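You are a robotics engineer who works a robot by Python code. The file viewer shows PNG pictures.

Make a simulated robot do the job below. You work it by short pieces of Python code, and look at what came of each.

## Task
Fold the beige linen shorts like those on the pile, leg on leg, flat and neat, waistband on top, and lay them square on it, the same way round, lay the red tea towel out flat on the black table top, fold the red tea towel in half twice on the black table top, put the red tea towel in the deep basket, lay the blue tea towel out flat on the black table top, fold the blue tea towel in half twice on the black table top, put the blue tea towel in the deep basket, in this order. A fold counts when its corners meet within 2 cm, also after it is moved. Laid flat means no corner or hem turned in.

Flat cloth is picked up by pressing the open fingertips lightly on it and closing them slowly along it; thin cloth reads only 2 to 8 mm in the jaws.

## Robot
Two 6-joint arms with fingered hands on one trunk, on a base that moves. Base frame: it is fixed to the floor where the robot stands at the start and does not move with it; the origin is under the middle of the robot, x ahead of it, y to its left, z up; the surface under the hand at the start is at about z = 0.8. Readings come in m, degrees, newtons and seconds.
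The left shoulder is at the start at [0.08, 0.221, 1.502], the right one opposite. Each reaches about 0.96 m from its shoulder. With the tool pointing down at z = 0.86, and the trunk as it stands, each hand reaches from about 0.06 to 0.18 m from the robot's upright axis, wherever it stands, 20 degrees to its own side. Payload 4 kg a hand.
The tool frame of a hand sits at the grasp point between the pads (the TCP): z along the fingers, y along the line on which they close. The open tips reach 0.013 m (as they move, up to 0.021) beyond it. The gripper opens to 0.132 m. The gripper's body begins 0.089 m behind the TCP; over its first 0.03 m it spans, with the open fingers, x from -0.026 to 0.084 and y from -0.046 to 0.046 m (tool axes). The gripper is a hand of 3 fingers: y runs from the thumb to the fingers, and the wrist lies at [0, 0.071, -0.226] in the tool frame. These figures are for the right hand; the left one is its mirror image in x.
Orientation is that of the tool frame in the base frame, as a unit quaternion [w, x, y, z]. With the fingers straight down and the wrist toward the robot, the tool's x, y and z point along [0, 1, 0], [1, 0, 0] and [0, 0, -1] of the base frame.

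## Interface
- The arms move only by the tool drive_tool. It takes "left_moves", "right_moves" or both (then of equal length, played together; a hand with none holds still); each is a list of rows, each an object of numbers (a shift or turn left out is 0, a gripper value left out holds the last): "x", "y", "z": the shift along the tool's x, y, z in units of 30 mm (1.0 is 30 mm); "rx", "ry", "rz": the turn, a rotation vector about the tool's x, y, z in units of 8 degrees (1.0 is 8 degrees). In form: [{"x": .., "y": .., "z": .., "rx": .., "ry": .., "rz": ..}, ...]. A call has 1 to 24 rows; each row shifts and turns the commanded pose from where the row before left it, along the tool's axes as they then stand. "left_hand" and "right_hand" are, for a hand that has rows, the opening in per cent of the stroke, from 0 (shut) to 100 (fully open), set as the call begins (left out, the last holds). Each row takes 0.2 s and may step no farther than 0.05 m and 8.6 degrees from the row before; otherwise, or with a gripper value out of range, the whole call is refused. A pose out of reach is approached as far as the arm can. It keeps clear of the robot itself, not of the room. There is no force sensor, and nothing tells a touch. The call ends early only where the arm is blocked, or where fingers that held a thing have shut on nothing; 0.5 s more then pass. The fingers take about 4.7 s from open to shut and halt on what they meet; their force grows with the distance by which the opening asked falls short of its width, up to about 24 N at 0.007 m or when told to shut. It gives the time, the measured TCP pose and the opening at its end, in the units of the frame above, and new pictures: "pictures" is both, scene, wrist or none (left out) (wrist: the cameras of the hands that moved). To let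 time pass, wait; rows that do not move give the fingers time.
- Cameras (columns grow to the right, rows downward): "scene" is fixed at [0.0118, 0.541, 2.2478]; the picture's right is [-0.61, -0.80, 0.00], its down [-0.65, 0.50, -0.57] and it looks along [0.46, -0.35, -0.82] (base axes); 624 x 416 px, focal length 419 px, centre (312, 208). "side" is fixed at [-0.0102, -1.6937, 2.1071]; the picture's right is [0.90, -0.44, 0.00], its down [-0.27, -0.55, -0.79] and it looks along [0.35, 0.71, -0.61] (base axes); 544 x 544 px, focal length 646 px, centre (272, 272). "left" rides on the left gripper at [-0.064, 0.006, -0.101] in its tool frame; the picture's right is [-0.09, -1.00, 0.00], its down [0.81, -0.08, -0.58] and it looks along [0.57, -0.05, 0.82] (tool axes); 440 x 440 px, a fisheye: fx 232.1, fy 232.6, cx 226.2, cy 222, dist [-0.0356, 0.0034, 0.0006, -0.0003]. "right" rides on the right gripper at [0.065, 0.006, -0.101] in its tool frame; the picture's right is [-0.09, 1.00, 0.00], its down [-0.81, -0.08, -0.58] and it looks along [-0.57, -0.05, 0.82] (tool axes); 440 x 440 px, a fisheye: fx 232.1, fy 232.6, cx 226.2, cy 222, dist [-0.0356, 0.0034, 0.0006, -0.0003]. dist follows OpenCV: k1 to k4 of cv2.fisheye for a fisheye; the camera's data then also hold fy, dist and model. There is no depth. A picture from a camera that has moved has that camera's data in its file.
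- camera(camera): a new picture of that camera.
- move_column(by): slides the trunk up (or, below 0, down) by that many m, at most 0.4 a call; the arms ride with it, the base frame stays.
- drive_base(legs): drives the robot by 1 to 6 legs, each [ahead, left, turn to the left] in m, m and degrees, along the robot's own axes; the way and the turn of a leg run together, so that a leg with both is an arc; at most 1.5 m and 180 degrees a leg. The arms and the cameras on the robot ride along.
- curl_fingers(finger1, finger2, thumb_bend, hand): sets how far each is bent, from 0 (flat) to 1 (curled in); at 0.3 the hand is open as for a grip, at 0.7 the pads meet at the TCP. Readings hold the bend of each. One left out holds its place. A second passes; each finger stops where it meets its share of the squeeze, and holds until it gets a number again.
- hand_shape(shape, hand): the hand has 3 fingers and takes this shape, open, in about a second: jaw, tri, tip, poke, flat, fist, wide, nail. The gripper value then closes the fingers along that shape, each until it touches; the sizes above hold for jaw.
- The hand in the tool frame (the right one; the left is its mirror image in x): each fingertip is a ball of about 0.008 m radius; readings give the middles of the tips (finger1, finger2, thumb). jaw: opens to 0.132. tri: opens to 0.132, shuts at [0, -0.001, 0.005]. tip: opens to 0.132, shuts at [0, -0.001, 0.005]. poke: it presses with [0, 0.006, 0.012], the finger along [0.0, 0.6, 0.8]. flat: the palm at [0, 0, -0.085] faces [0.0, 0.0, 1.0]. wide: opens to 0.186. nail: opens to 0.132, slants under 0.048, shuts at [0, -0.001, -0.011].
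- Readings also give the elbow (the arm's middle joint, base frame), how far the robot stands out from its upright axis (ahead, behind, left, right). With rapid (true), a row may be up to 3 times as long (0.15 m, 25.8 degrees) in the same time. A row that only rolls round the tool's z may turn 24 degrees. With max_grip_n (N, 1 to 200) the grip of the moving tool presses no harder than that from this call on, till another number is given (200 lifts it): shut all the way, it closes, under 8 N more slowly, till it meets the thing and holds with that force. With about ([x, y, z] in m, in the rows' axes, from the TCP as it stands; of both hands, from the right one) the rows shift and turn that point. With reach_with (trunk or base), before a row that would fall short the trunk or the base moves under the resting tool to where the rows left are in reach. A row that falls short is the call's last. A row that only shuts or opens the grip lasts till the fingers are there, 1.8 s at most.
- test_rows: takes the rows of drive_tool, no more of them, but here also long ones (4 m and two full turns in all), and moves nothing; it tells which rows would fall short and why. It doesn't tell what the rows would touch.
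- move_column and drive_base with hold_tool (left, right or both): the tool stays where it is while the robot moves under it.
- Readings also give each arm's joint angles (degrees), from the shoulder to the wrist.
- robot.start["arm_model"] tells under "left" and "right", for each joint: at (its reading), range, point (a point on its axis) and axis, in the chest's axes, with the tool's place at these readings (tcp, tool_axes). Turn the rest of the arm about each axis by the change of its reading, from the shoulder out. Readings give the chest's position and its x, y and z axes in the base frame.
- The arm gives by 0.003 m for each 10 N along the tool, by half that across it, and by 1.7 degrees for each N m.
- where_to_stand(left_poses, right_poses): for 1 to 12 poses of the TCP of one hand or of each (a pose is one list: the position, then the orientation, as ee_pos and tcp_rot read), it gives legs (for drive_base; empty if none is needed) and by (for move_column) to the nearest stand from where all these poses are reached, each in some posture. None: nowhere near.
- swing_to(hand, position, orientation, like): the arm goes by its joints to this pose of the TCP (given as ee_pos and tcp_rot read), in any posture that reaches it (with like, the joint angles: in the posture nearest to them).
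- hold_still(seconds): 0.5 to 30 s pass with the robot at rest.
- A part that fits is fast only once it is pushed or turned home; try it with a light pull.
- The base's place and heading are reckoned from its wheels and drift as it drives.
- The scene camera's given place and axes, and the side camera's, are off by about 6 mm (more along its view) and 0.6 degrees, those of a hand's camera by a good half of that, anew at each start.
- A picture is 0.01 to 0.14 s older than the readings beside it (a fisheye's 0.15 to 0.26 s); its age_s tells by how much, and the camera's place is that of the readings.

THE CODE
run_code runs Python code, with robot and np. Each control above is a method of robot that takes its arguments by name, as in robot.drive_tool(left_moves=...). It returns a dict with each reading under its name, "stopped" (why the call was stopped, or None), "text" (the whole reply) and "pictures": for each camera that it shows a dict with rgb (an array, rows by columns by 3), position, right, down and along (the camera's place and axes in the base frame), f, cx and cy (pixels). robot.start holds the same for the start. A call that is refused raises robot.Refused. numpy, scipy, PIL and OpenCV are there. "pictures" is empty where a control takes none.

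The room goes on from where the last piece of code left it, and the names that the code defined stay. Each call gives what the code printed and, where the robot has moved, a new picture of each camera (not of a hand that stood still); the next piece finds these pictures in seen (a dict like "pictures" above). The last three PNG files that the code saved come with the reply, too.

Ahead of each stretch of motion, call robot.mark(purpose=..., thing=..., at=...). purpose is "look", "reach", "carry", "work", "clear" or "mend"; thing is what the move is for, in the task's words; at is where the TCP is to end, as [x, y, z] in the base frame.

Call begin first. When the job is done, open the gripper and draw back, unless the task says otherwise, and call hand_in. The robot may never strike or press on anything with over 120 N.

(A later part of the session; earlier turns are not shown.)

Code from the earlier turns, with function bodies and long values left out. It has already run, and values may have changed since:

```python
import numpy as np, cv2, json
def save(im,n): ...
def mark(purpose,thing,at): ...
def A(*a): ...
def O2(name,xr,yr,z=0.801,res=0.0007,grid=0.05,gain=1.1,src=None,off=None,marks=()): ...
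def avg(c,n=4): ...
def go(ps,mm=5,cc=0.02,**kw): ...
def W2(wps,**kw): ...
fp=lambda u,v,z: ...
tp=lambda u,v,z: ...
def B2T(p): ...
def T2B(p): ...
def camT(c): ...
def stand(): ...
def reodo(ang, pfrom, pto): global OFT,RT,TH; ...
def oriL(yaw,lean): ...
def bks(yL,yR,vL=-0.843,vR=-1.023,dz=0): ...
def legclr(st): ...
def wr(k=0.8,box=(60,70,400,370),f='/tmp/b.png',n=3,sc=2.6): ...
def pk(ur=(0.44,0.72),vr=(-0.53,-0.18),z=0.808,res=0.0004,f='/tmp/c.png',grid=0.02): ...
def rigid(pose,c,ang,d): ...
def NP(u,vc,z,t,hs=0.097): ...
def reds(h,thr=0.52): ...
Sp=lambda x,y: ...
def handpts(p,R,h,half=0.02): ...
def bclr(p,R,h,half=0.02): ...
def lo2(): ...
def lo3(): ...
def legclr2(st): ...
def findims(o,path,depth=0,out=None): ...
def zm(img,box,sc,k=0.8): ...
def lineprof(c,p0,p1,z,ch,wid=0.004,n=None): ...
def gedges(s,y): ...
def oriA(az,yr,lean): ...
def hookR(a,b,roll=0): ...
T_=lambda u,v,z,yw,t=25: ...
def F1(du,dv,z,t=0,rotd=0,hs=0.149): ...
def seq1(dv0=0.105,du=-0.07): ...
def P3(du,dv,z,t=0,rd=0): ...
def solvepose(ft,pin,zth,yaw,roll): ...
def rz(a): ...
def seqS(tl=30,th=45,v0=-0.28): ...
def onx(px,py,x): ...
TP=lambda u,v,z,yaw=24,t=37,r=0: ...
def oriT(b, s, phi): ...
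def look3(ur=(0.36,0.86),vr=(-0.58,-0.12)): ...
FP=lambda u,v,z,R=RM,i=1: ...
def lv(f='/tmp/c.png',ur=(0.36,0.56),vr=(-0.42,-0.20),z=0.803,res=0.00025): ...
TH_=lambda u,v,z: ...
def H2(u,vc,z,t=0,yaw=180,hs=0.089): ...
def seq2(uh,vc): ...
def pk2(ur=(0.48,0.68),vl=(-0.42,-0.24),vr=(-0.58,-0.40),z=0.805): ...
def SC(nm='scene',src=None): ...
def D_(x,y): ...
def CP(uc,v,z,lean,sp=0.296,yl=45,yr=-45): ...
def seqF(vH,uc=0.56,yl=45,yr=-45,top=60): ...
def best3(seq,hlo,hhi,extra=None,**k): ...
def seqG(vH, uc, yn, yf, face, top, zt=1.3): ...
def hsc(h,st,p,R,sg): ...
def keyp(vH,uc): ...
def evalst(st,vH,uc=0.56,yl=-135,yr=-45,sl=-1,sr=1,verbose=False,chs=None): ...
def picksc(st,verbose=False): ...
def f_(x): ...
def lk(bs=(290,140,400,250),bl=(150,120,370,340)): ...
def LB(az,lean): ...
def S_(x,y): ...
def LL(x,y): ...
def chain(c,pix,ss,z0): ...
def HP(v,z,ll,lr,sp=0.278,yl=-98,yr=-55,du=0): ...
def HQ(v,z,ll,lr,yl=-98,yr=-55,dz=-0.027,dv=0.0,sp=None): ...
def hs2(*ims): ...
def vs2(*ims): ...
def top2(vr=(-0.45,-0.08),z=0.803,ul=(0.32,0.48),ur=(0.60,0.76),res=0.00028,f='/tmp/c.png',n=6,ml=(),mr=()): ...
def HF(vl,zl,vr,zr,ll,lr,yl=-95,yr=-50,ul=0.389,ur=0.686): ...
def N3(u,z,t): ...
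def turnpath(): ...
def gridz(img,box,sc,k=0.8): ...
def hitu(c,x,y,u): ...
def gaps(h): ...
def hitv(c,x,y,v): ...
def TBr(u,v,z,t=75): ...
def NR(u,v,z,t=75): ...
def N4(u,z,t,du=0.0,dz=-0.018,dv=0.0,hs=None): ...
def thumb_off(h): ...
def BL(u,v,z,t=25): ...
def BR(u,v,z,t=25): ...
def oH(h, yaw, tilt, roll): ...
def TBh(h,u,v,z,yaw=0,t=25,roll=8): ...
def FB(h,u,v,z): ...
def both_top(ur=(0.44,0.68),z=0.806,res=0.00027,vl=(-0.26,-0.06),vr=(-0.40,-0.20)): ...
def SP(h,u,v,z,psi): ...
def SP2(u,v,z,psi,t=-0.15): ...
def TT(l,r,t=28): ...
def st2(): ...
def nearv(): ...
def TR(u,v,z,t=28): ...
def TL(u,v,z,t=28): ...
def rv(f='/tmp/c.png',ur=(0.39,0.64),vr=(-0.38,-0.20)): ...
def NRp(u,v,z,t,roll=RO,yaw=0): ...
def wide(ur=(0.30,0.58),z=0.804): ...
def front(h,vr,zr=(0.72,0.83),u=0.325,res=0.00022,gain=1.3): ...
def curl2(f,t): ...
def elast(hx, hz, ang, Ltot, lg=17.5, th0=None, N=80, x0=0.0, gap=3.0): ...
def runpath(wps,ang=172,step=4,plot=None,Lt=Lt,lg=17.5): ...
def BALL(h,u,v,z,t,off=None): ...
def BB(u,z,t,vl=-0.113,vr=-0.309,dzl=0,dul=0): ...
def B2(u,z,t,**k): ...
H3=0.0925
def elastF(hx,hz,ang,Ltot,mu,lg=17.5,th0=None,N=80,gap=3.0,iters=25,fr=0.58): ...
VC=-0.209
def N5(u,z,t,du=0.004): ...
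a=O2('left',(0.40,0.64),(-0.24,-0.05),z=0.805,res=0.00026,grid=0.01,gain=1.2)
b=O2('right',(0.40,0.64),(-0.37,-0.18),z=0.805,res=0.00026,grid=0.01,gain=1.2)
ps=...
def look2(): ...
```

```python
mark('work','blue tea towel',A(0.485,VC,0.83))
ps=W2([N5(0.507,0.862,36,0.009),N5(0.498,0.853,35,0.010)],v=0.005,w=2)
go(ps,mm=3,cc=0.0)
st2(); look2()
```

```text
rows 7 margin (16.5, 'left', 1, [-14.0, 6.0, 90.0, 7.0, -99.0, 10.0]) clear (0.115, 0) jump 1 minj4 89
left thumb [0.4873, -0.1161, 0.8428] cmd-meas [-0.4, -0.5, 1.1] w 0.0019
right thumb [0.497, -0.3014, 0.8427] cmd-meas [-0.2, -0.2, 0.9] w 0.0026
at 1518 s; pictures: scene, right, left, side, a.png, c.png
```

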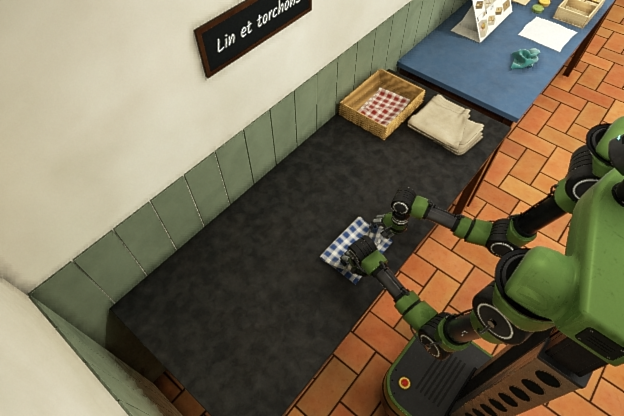

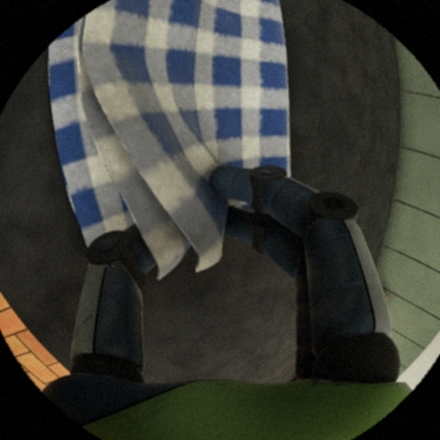

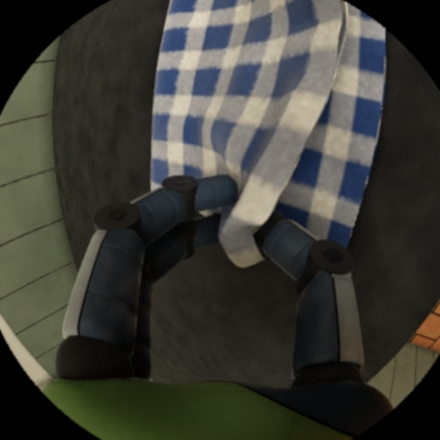

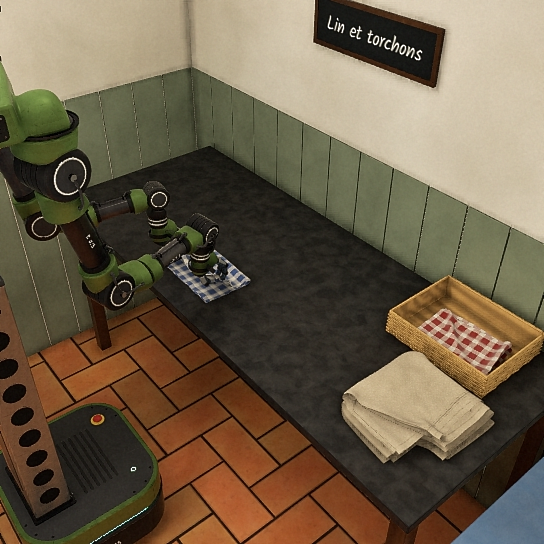

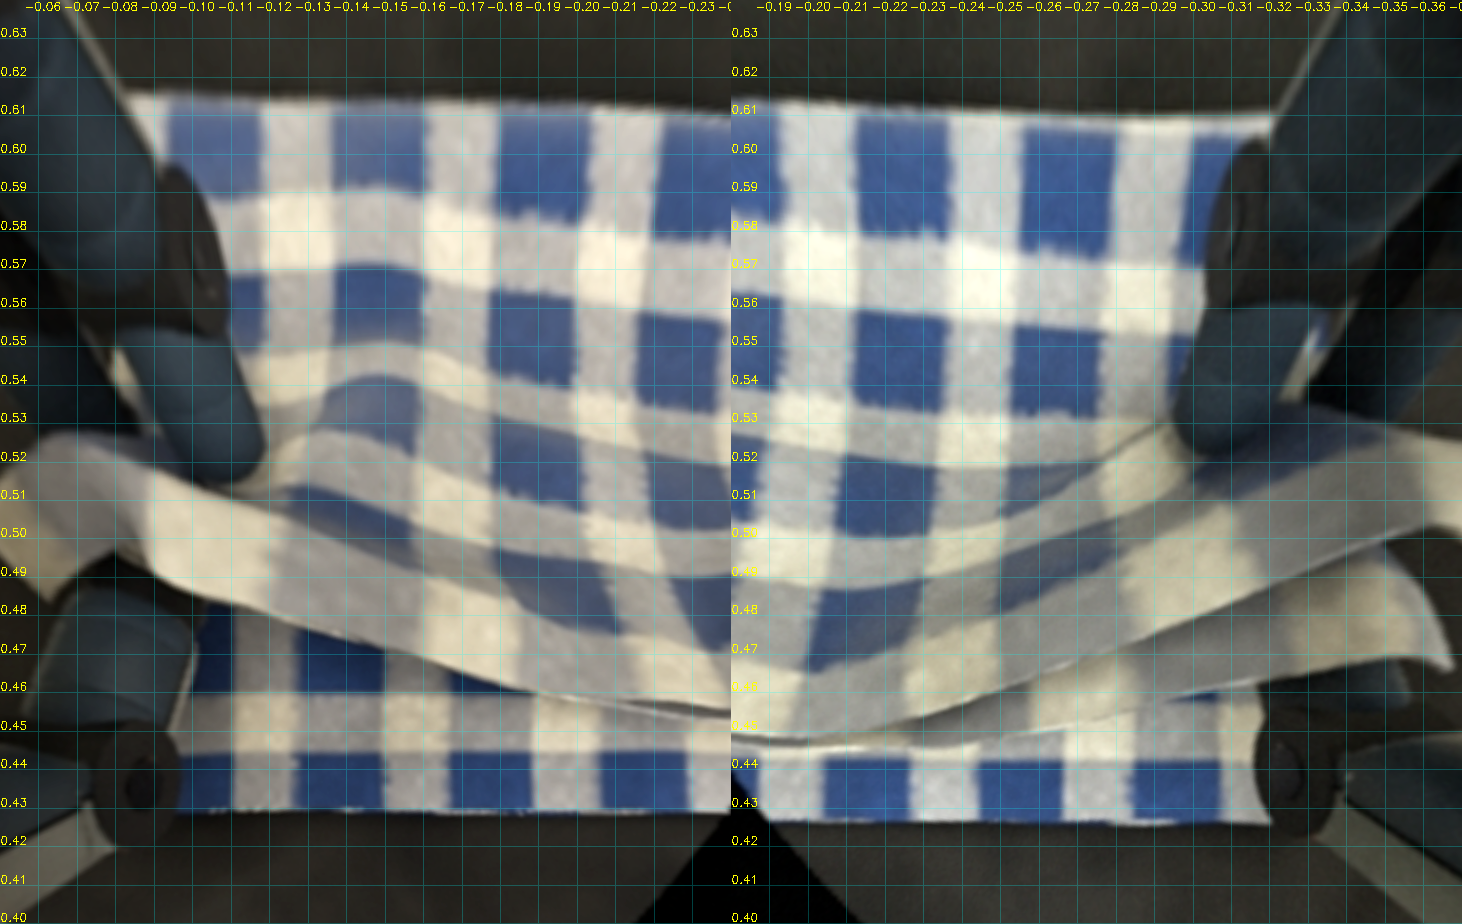

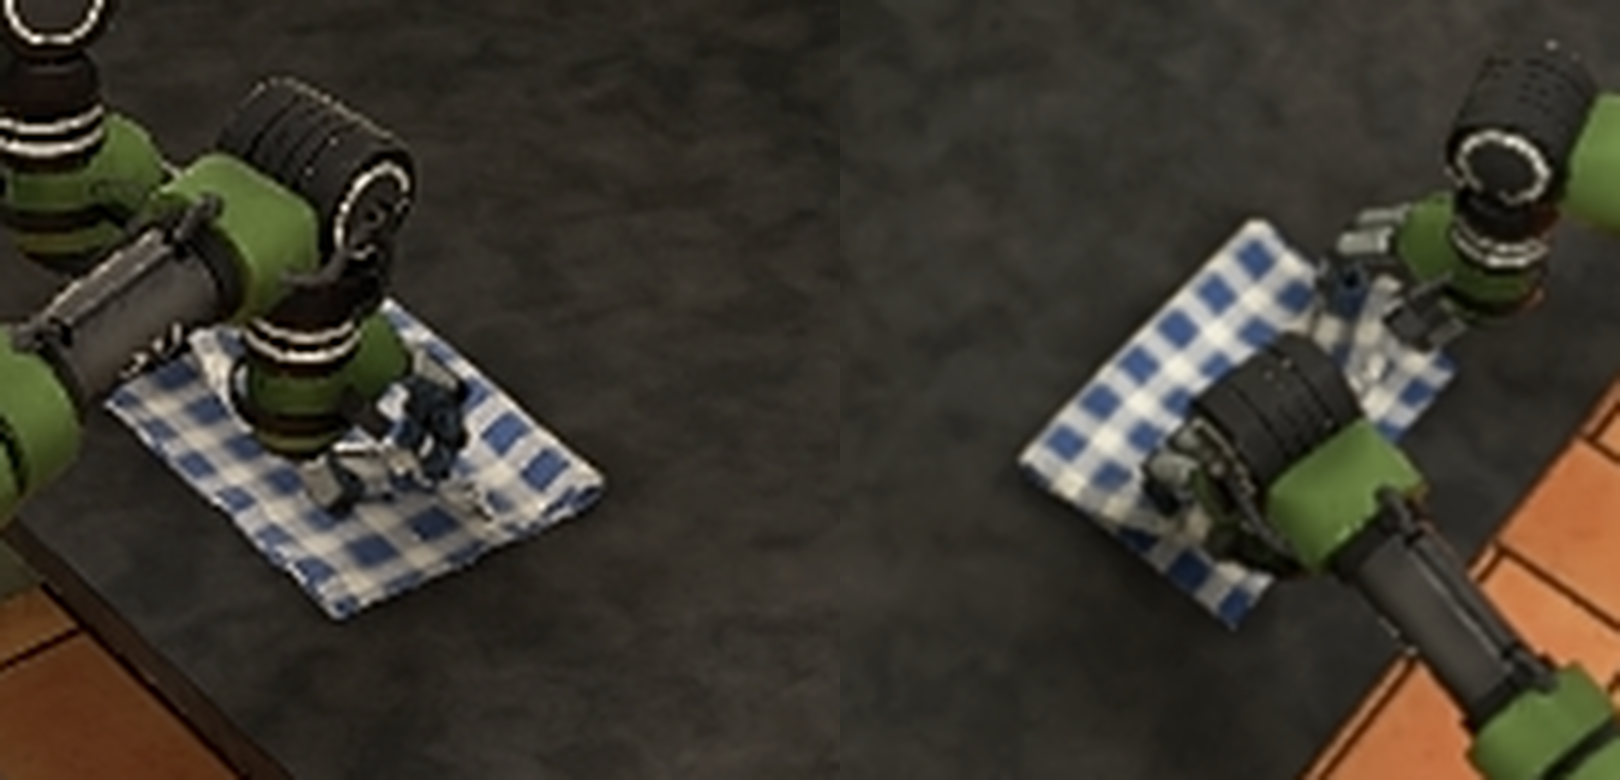

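```python
def N6(ul,ur,z,t,zr=None):
    a=NP(ul,VC,z,t,H3)[0]; b=NP(ur,VC,z if zr is None else zr,t,H3)[1]; return (a,b)
ps=W2([N6(0.477,0.4975,0.843,35)],v=0.004,w=2)
go(ps,mm=3,cc=0.0)
st2(); look2()
```

```text
rows 7 margin (16.9, 'left', 0, [-14.0, 4.0, 91.0, 7.0, -98.0, 10.0]) clear (0.115, 0) jump 0 minj4 89
left thumb [0.4716, -0.1162, 0.833] cmd-meas [-0.7, -0.5, 0.9] w 0.0019
right thumb [0.4918, -0.3014, 0.8332] cmd-meas [-0.6, -0.2, 0.4] w 0.0026
at 1520 s; pictures: scene, right, left, side, a.png, c.png
```

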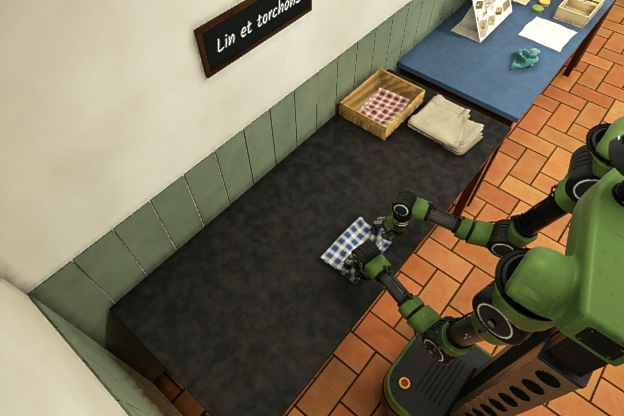

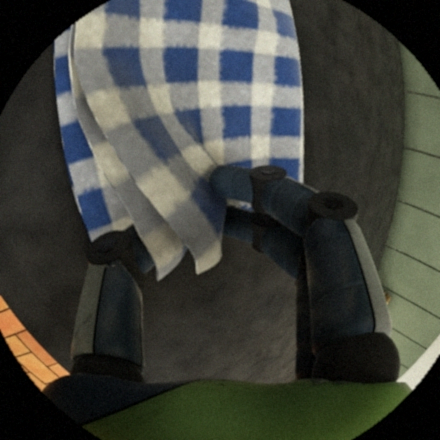

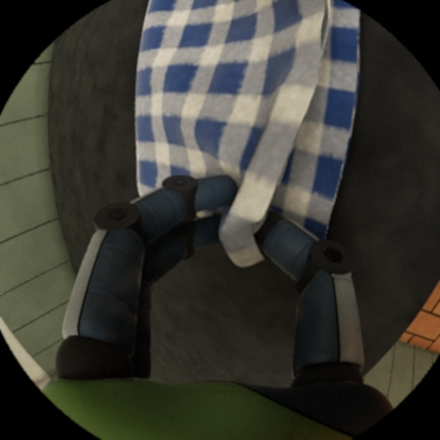

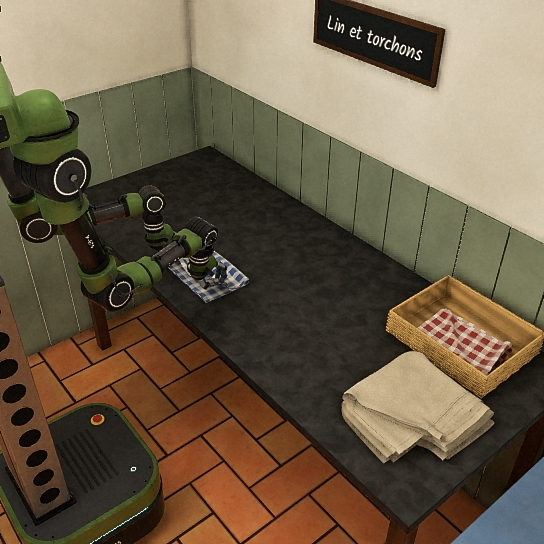

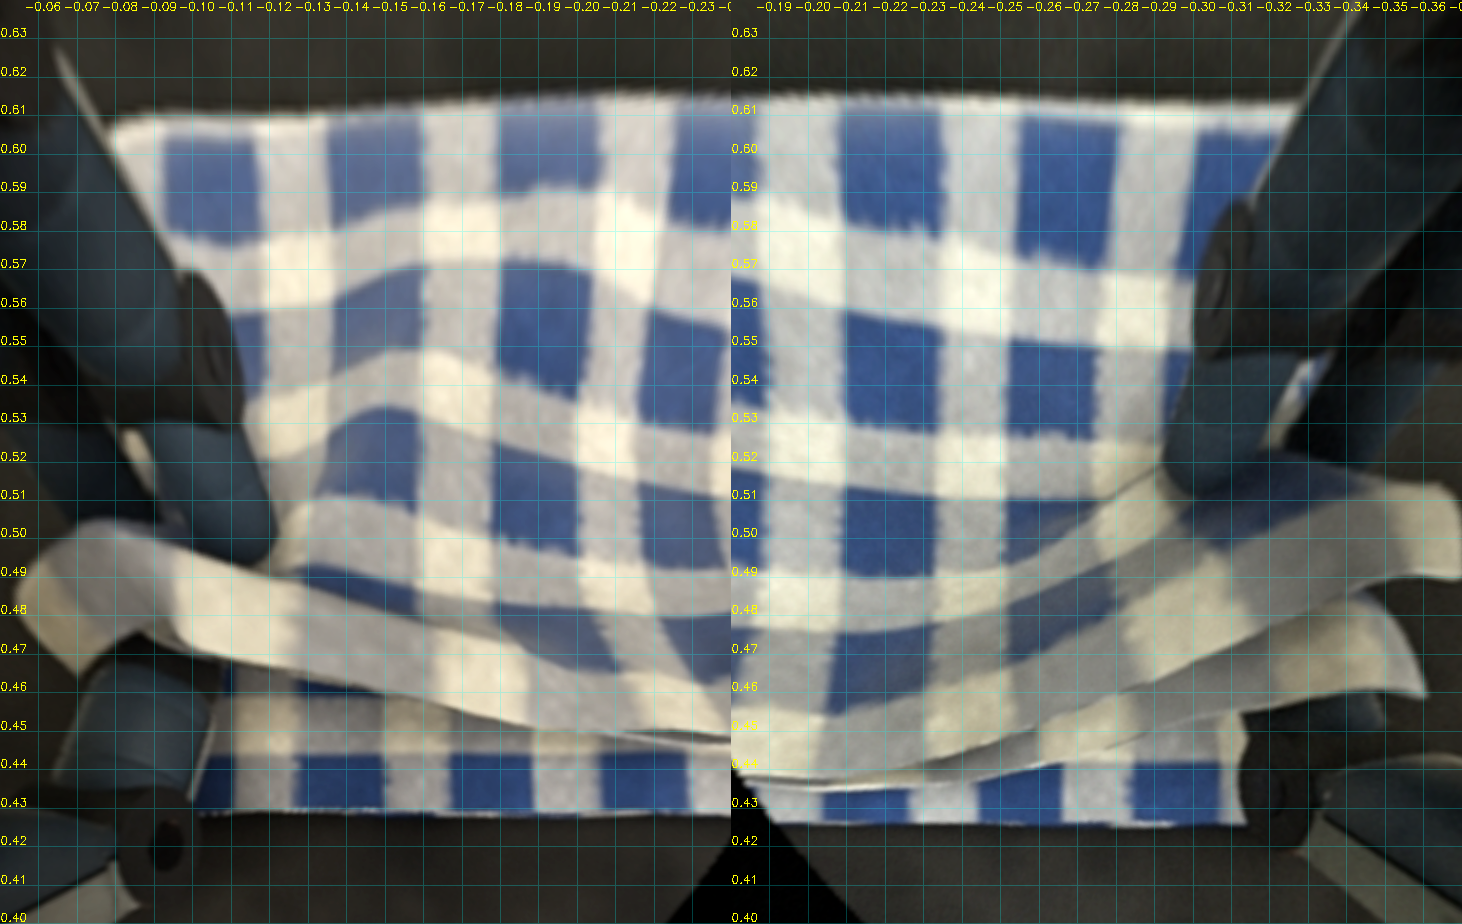

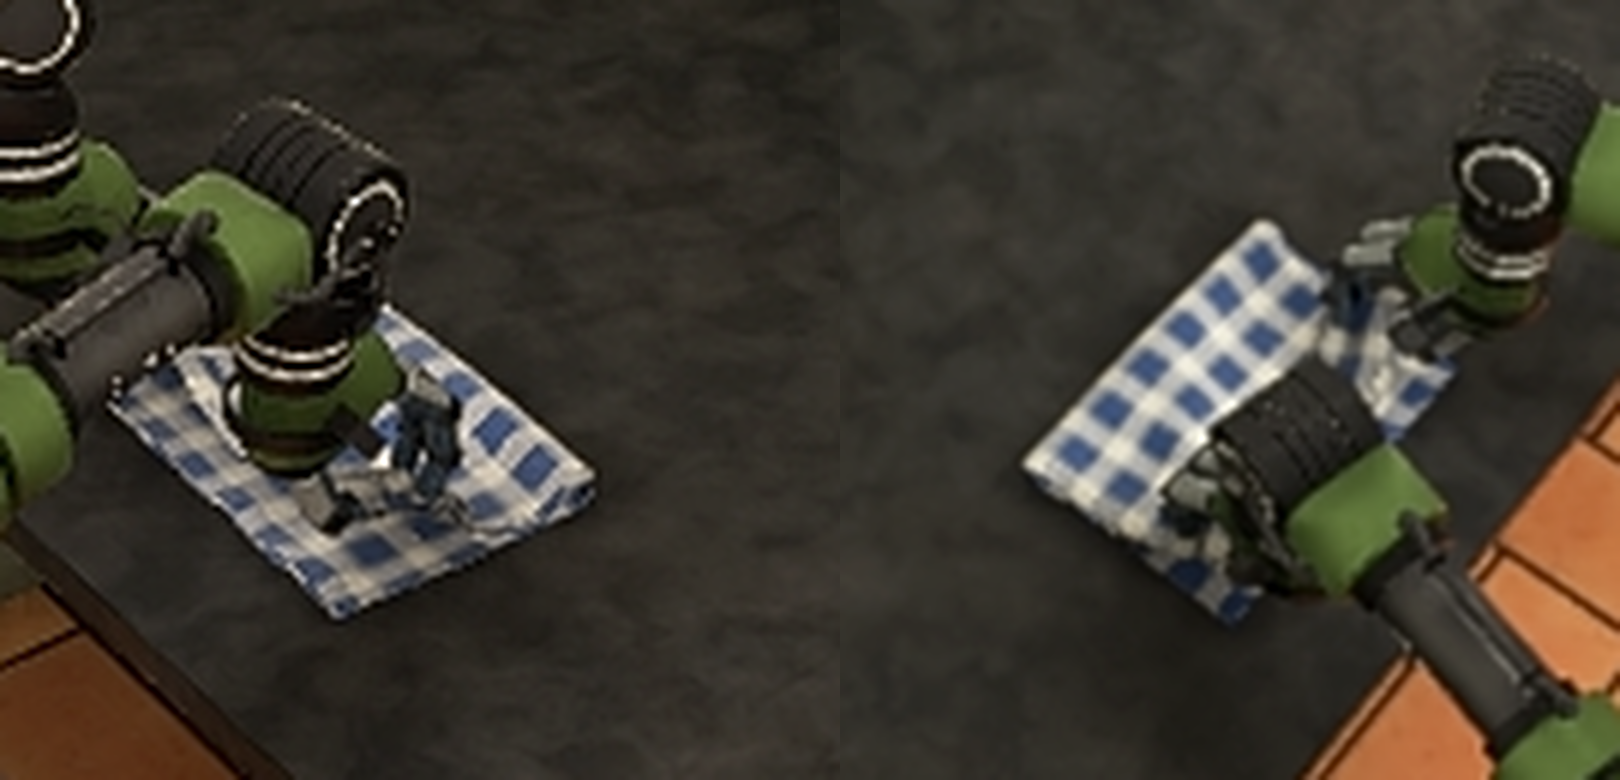

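```python
ps=W2([N6(0.4725,0.4985,0.834,35),N6(0.470,0.4985,0.8275,35)],v=0.004,w=2)
go(ps,mm=3,cc=0.0)
st2(); look2()
```

```text
rows 6 margin (18.4, 'left', 0, [-15.0, 2.0, 92.0, 7.0, -97.0, 10.0]) clear (0.116, 0) jump 1 minj4 86
left thumb [0.4645, -0.116, 0.8177] cmd-meas [-0.6, -0.6, 0.7] w 0.0019
right thumb [0.4931, -0.3014, 0.8175] cmd-meas [-0.8, -0.2, 0.6] w 0.0026
at 1521 s; pictures: scene, right, left, side, a.png, c.png
```

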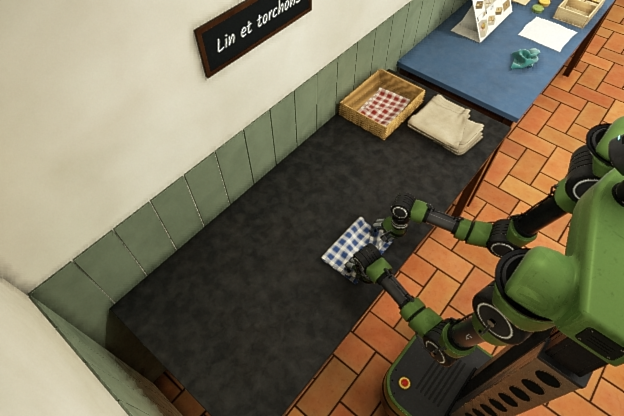

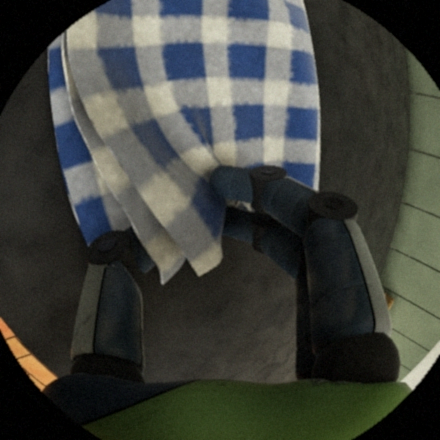

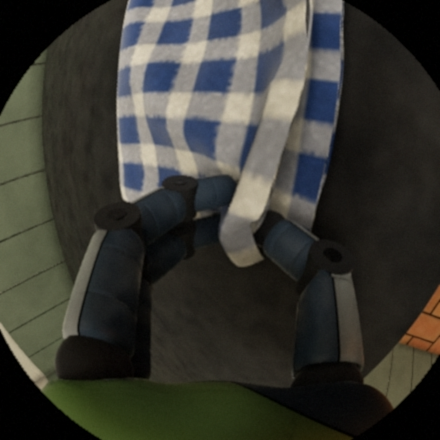

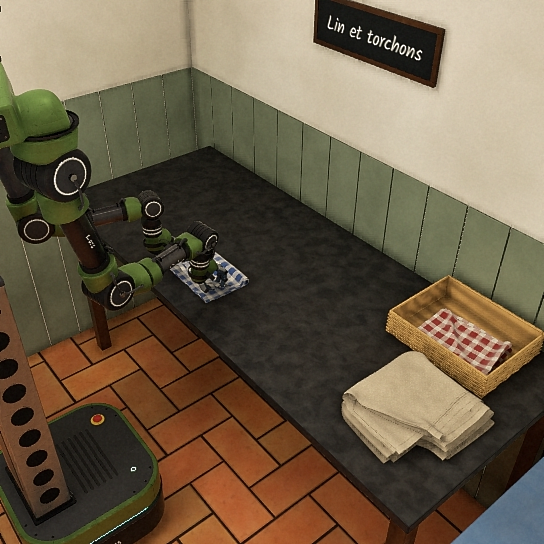

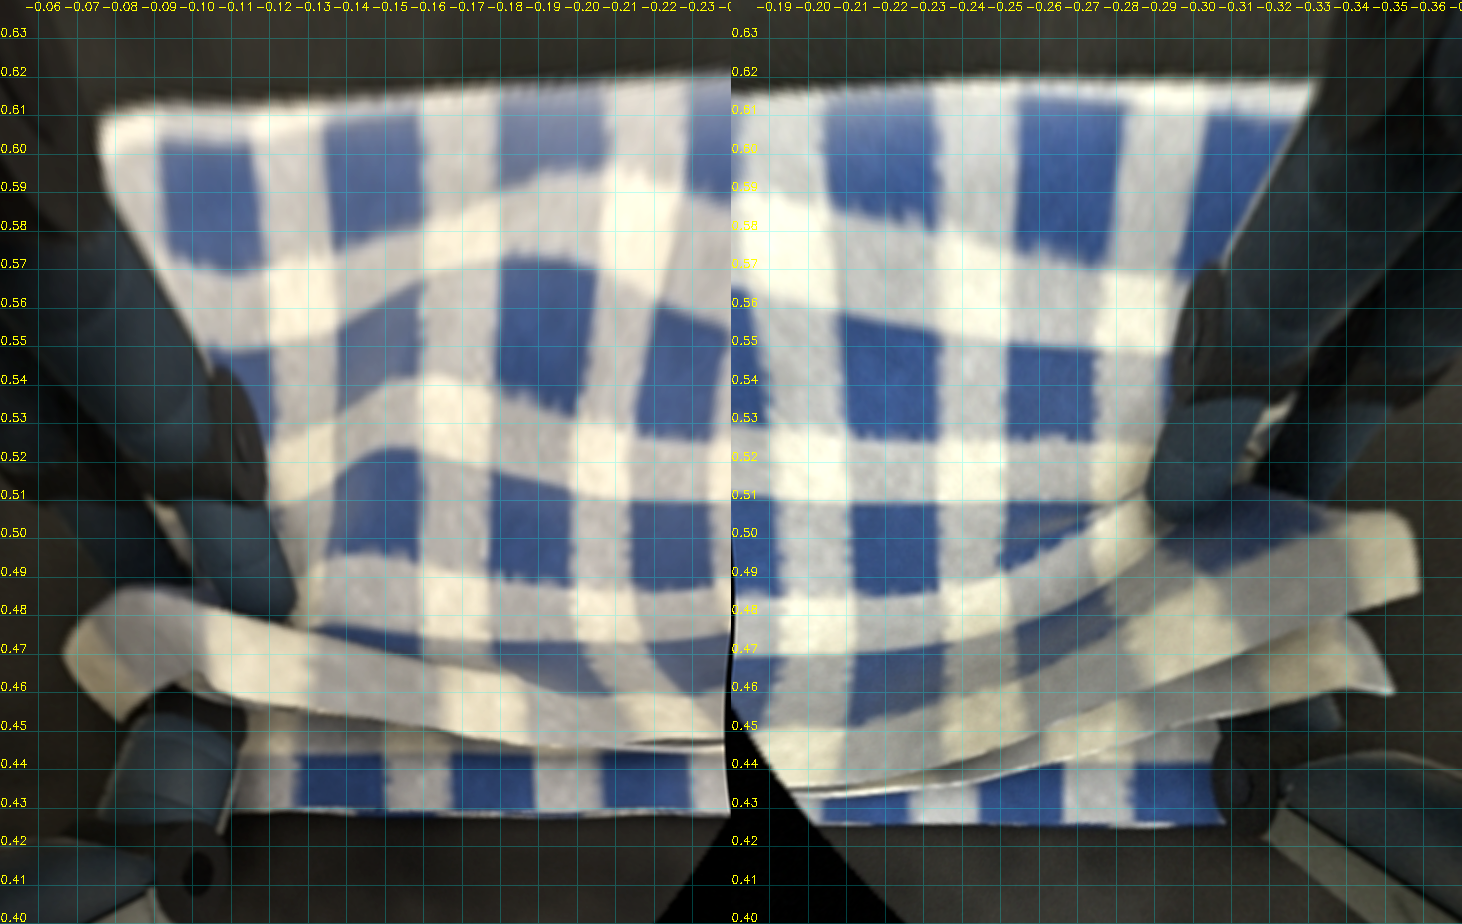

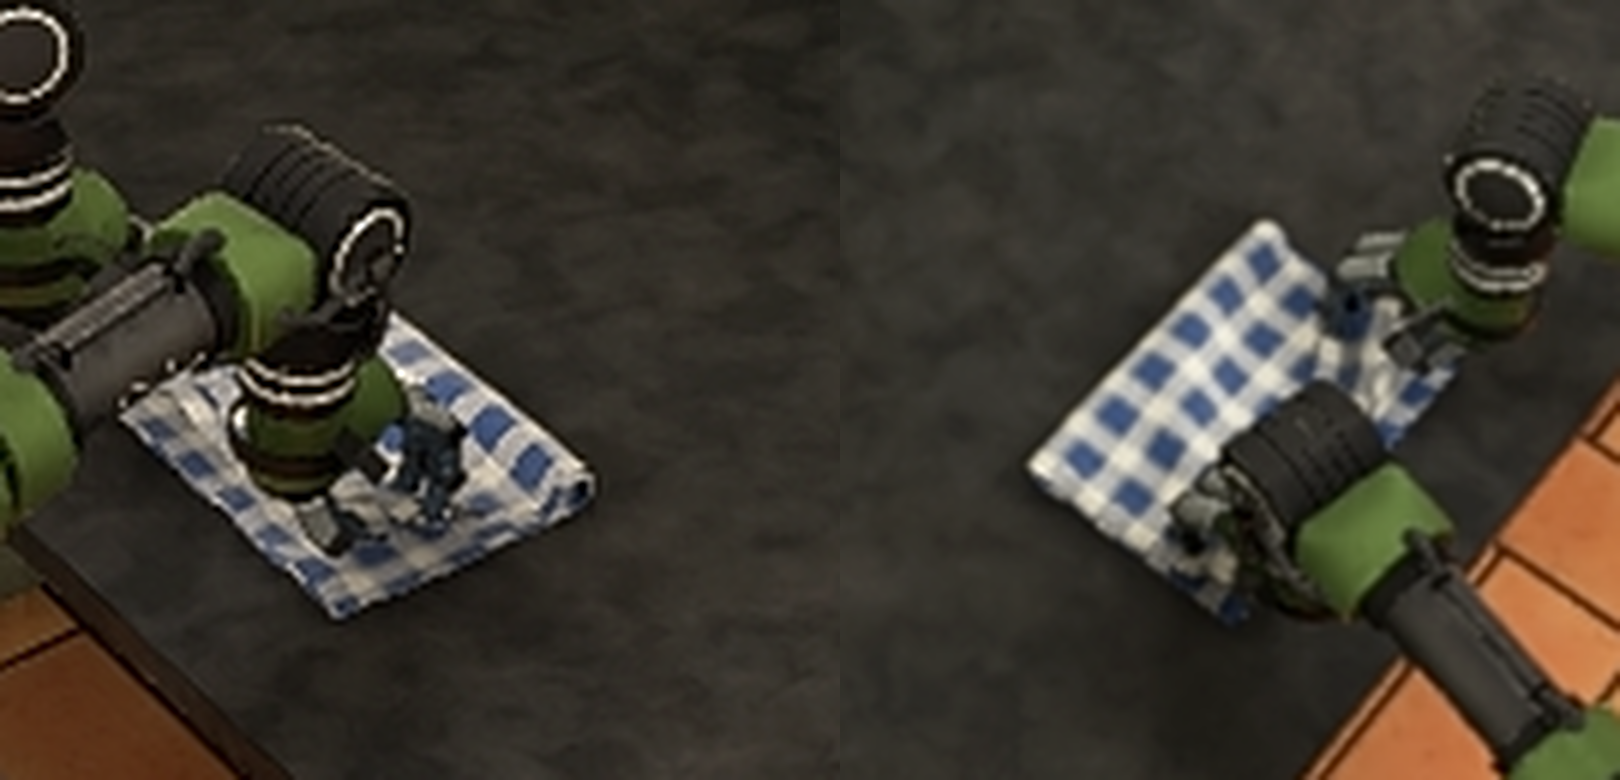

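```python
mark('mend','blue tea towel',A(0.52,VC,0.865))
ps=W2([N6(0.485,0.503,0.848,35),N5(0.525,0.884,37,0.006),N5(0.570,0.912,40),N5(0.556,0.882,38),N5(0.535,0.870,37),N5(0.519,0.865,36,0.006)],v=0.008,w=2)
go(ps,mm=3,cc=0.0)
st2(); look2()
```

```text
rows 28 margin (14.5, 'left', 13, [-13.0, 10.0, 90.0, 6.0, -101.0, 9.0]) clear (0.115, 5) jump 1 minj4 85
left thumb [0.5105, -0.1166, 0.8553] cmd-meas [-0.5, 0.0, 0.5] w 0.0019
right thumb [0.5167, -0.3011, 0.8555] cmd-meas [-0.7, -0.5, 0.0] w 0.0026
at 1528 s; pictures: scene, right, left, side, a.png, c.png
```

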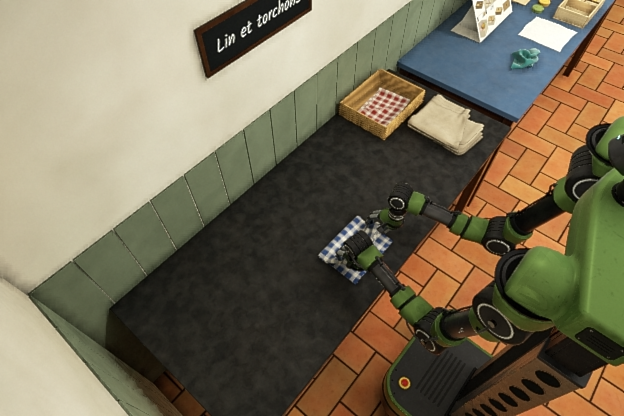

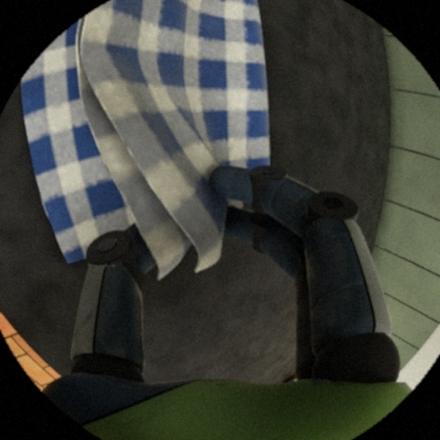

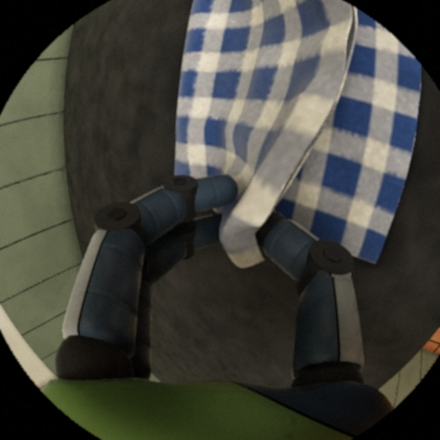

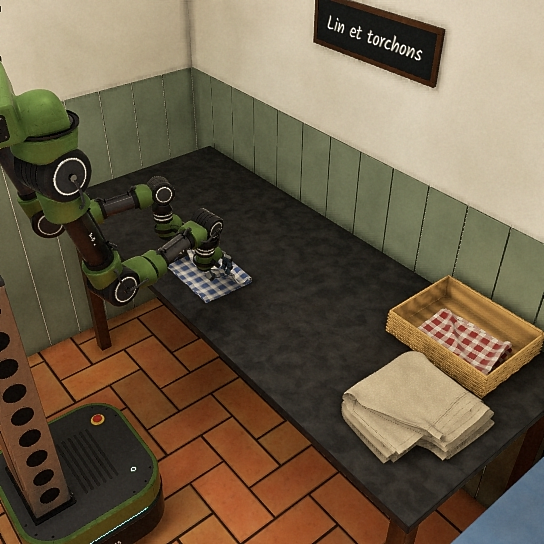

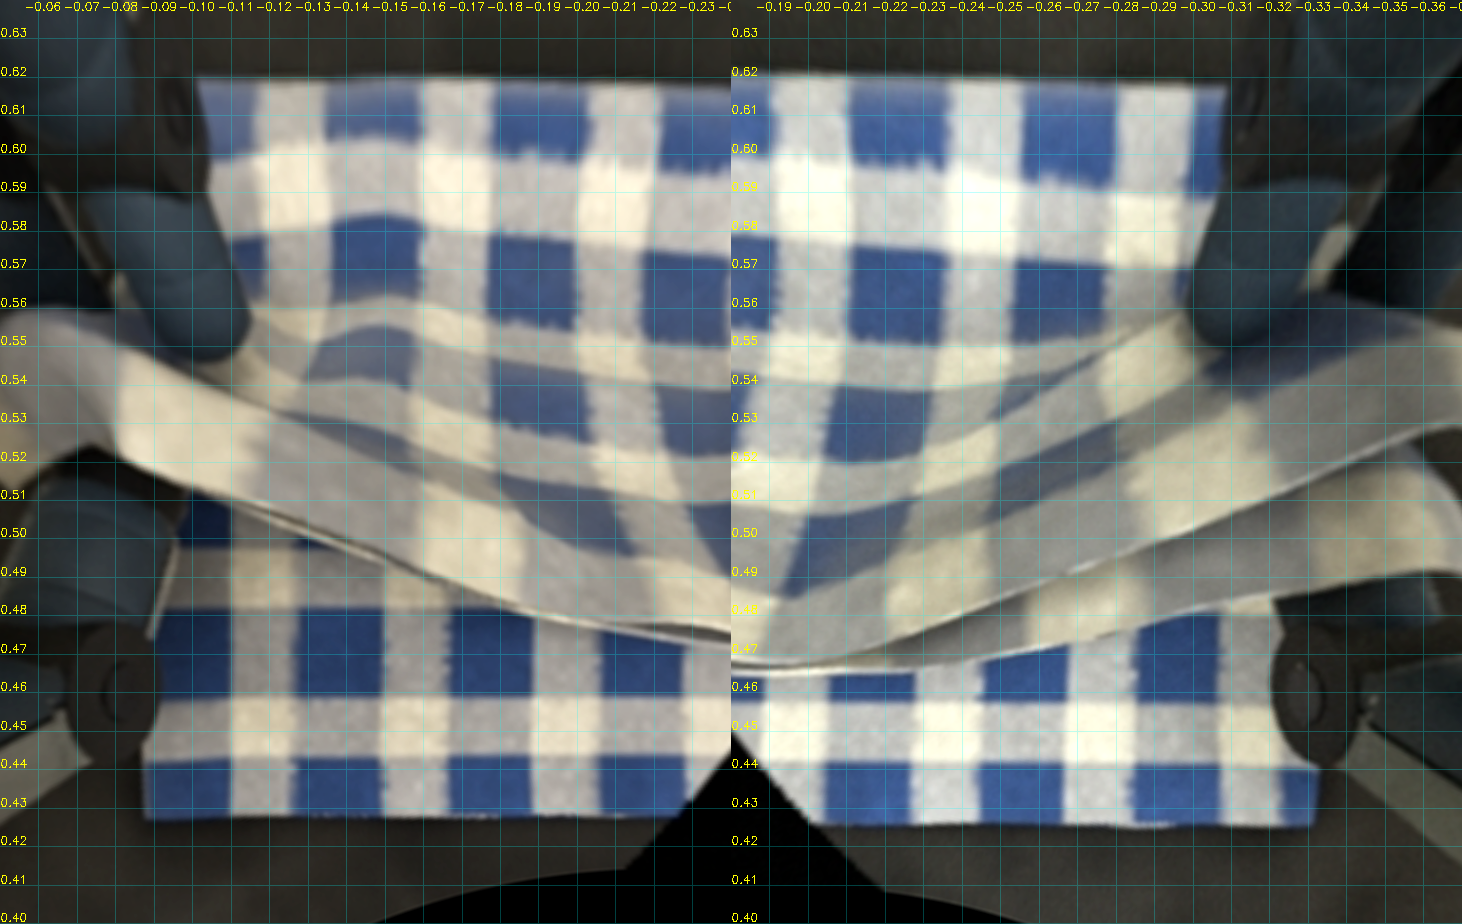

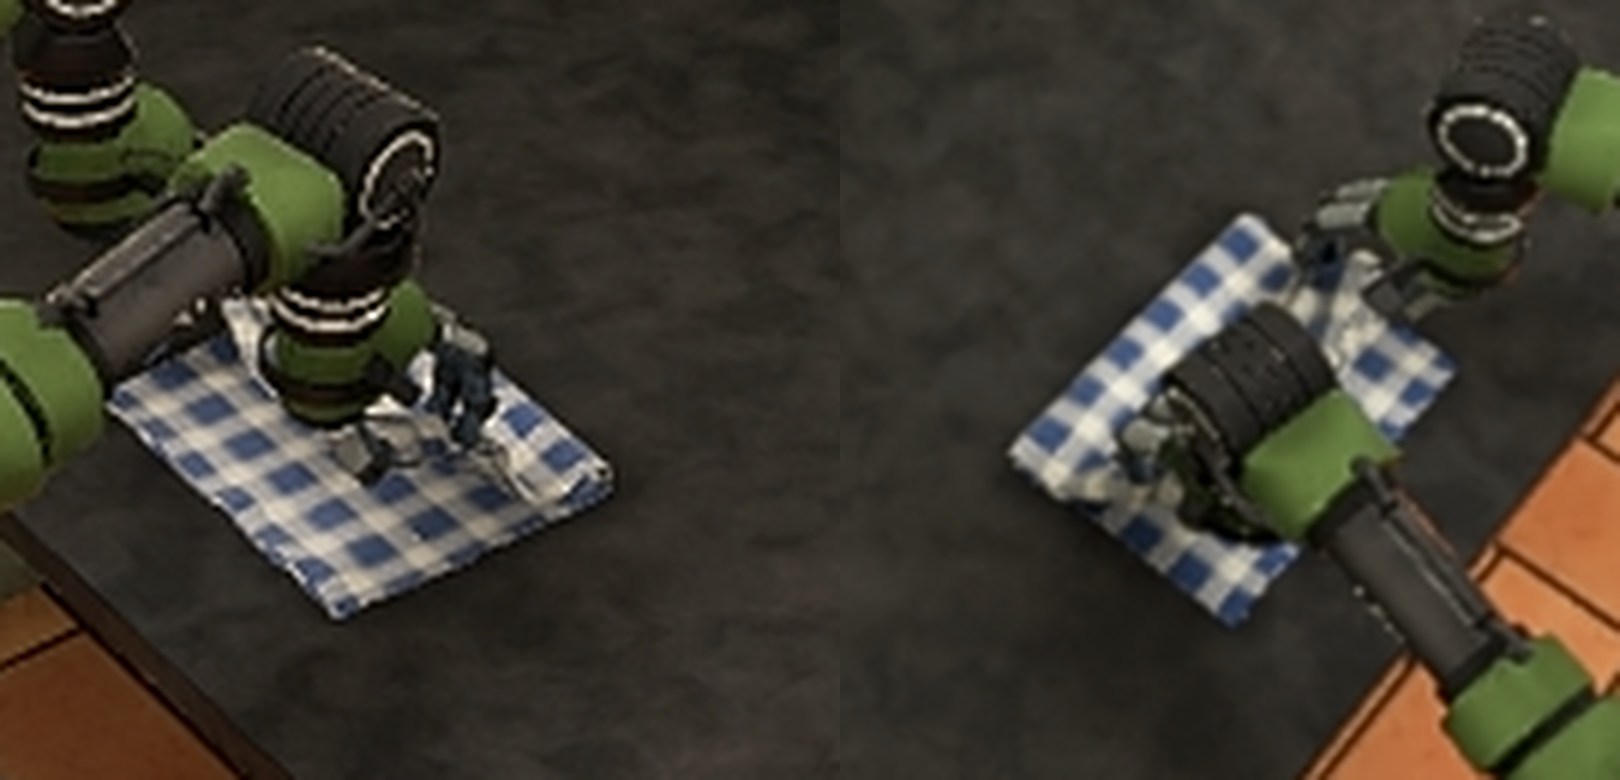

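```python
mark('work','blue tea towel',A(0.49,VC,0.83))
ps=W2([N6(0.508,0.518,0.861,36),N6(0.497,0.511,0.853,35),N6(0.484,0.5045,0.843,35)],v=0.005,w=2)
go(ps,mm=3,cc=0.0)
st2(); look2()
```

```text
rows 10 margin (16.6, 'left', 0, [-14.0, 7.0, 89.0, 7.0, -98.0, 9.0]) clear (0.115, 0) jump 1 minj4 87
left thumb [0.4785, -0.1168, 0.8338] cmd-meas [-0.7, 0.2, 0.2] w 0.0019
right thumb [0.4989, -0.3012, 0.8328] cmd-meas [-0.6, -0.3, 0.7] w 0.0026
at 1531 s; pictures: scene, right, left, side, a.png, c.png
```

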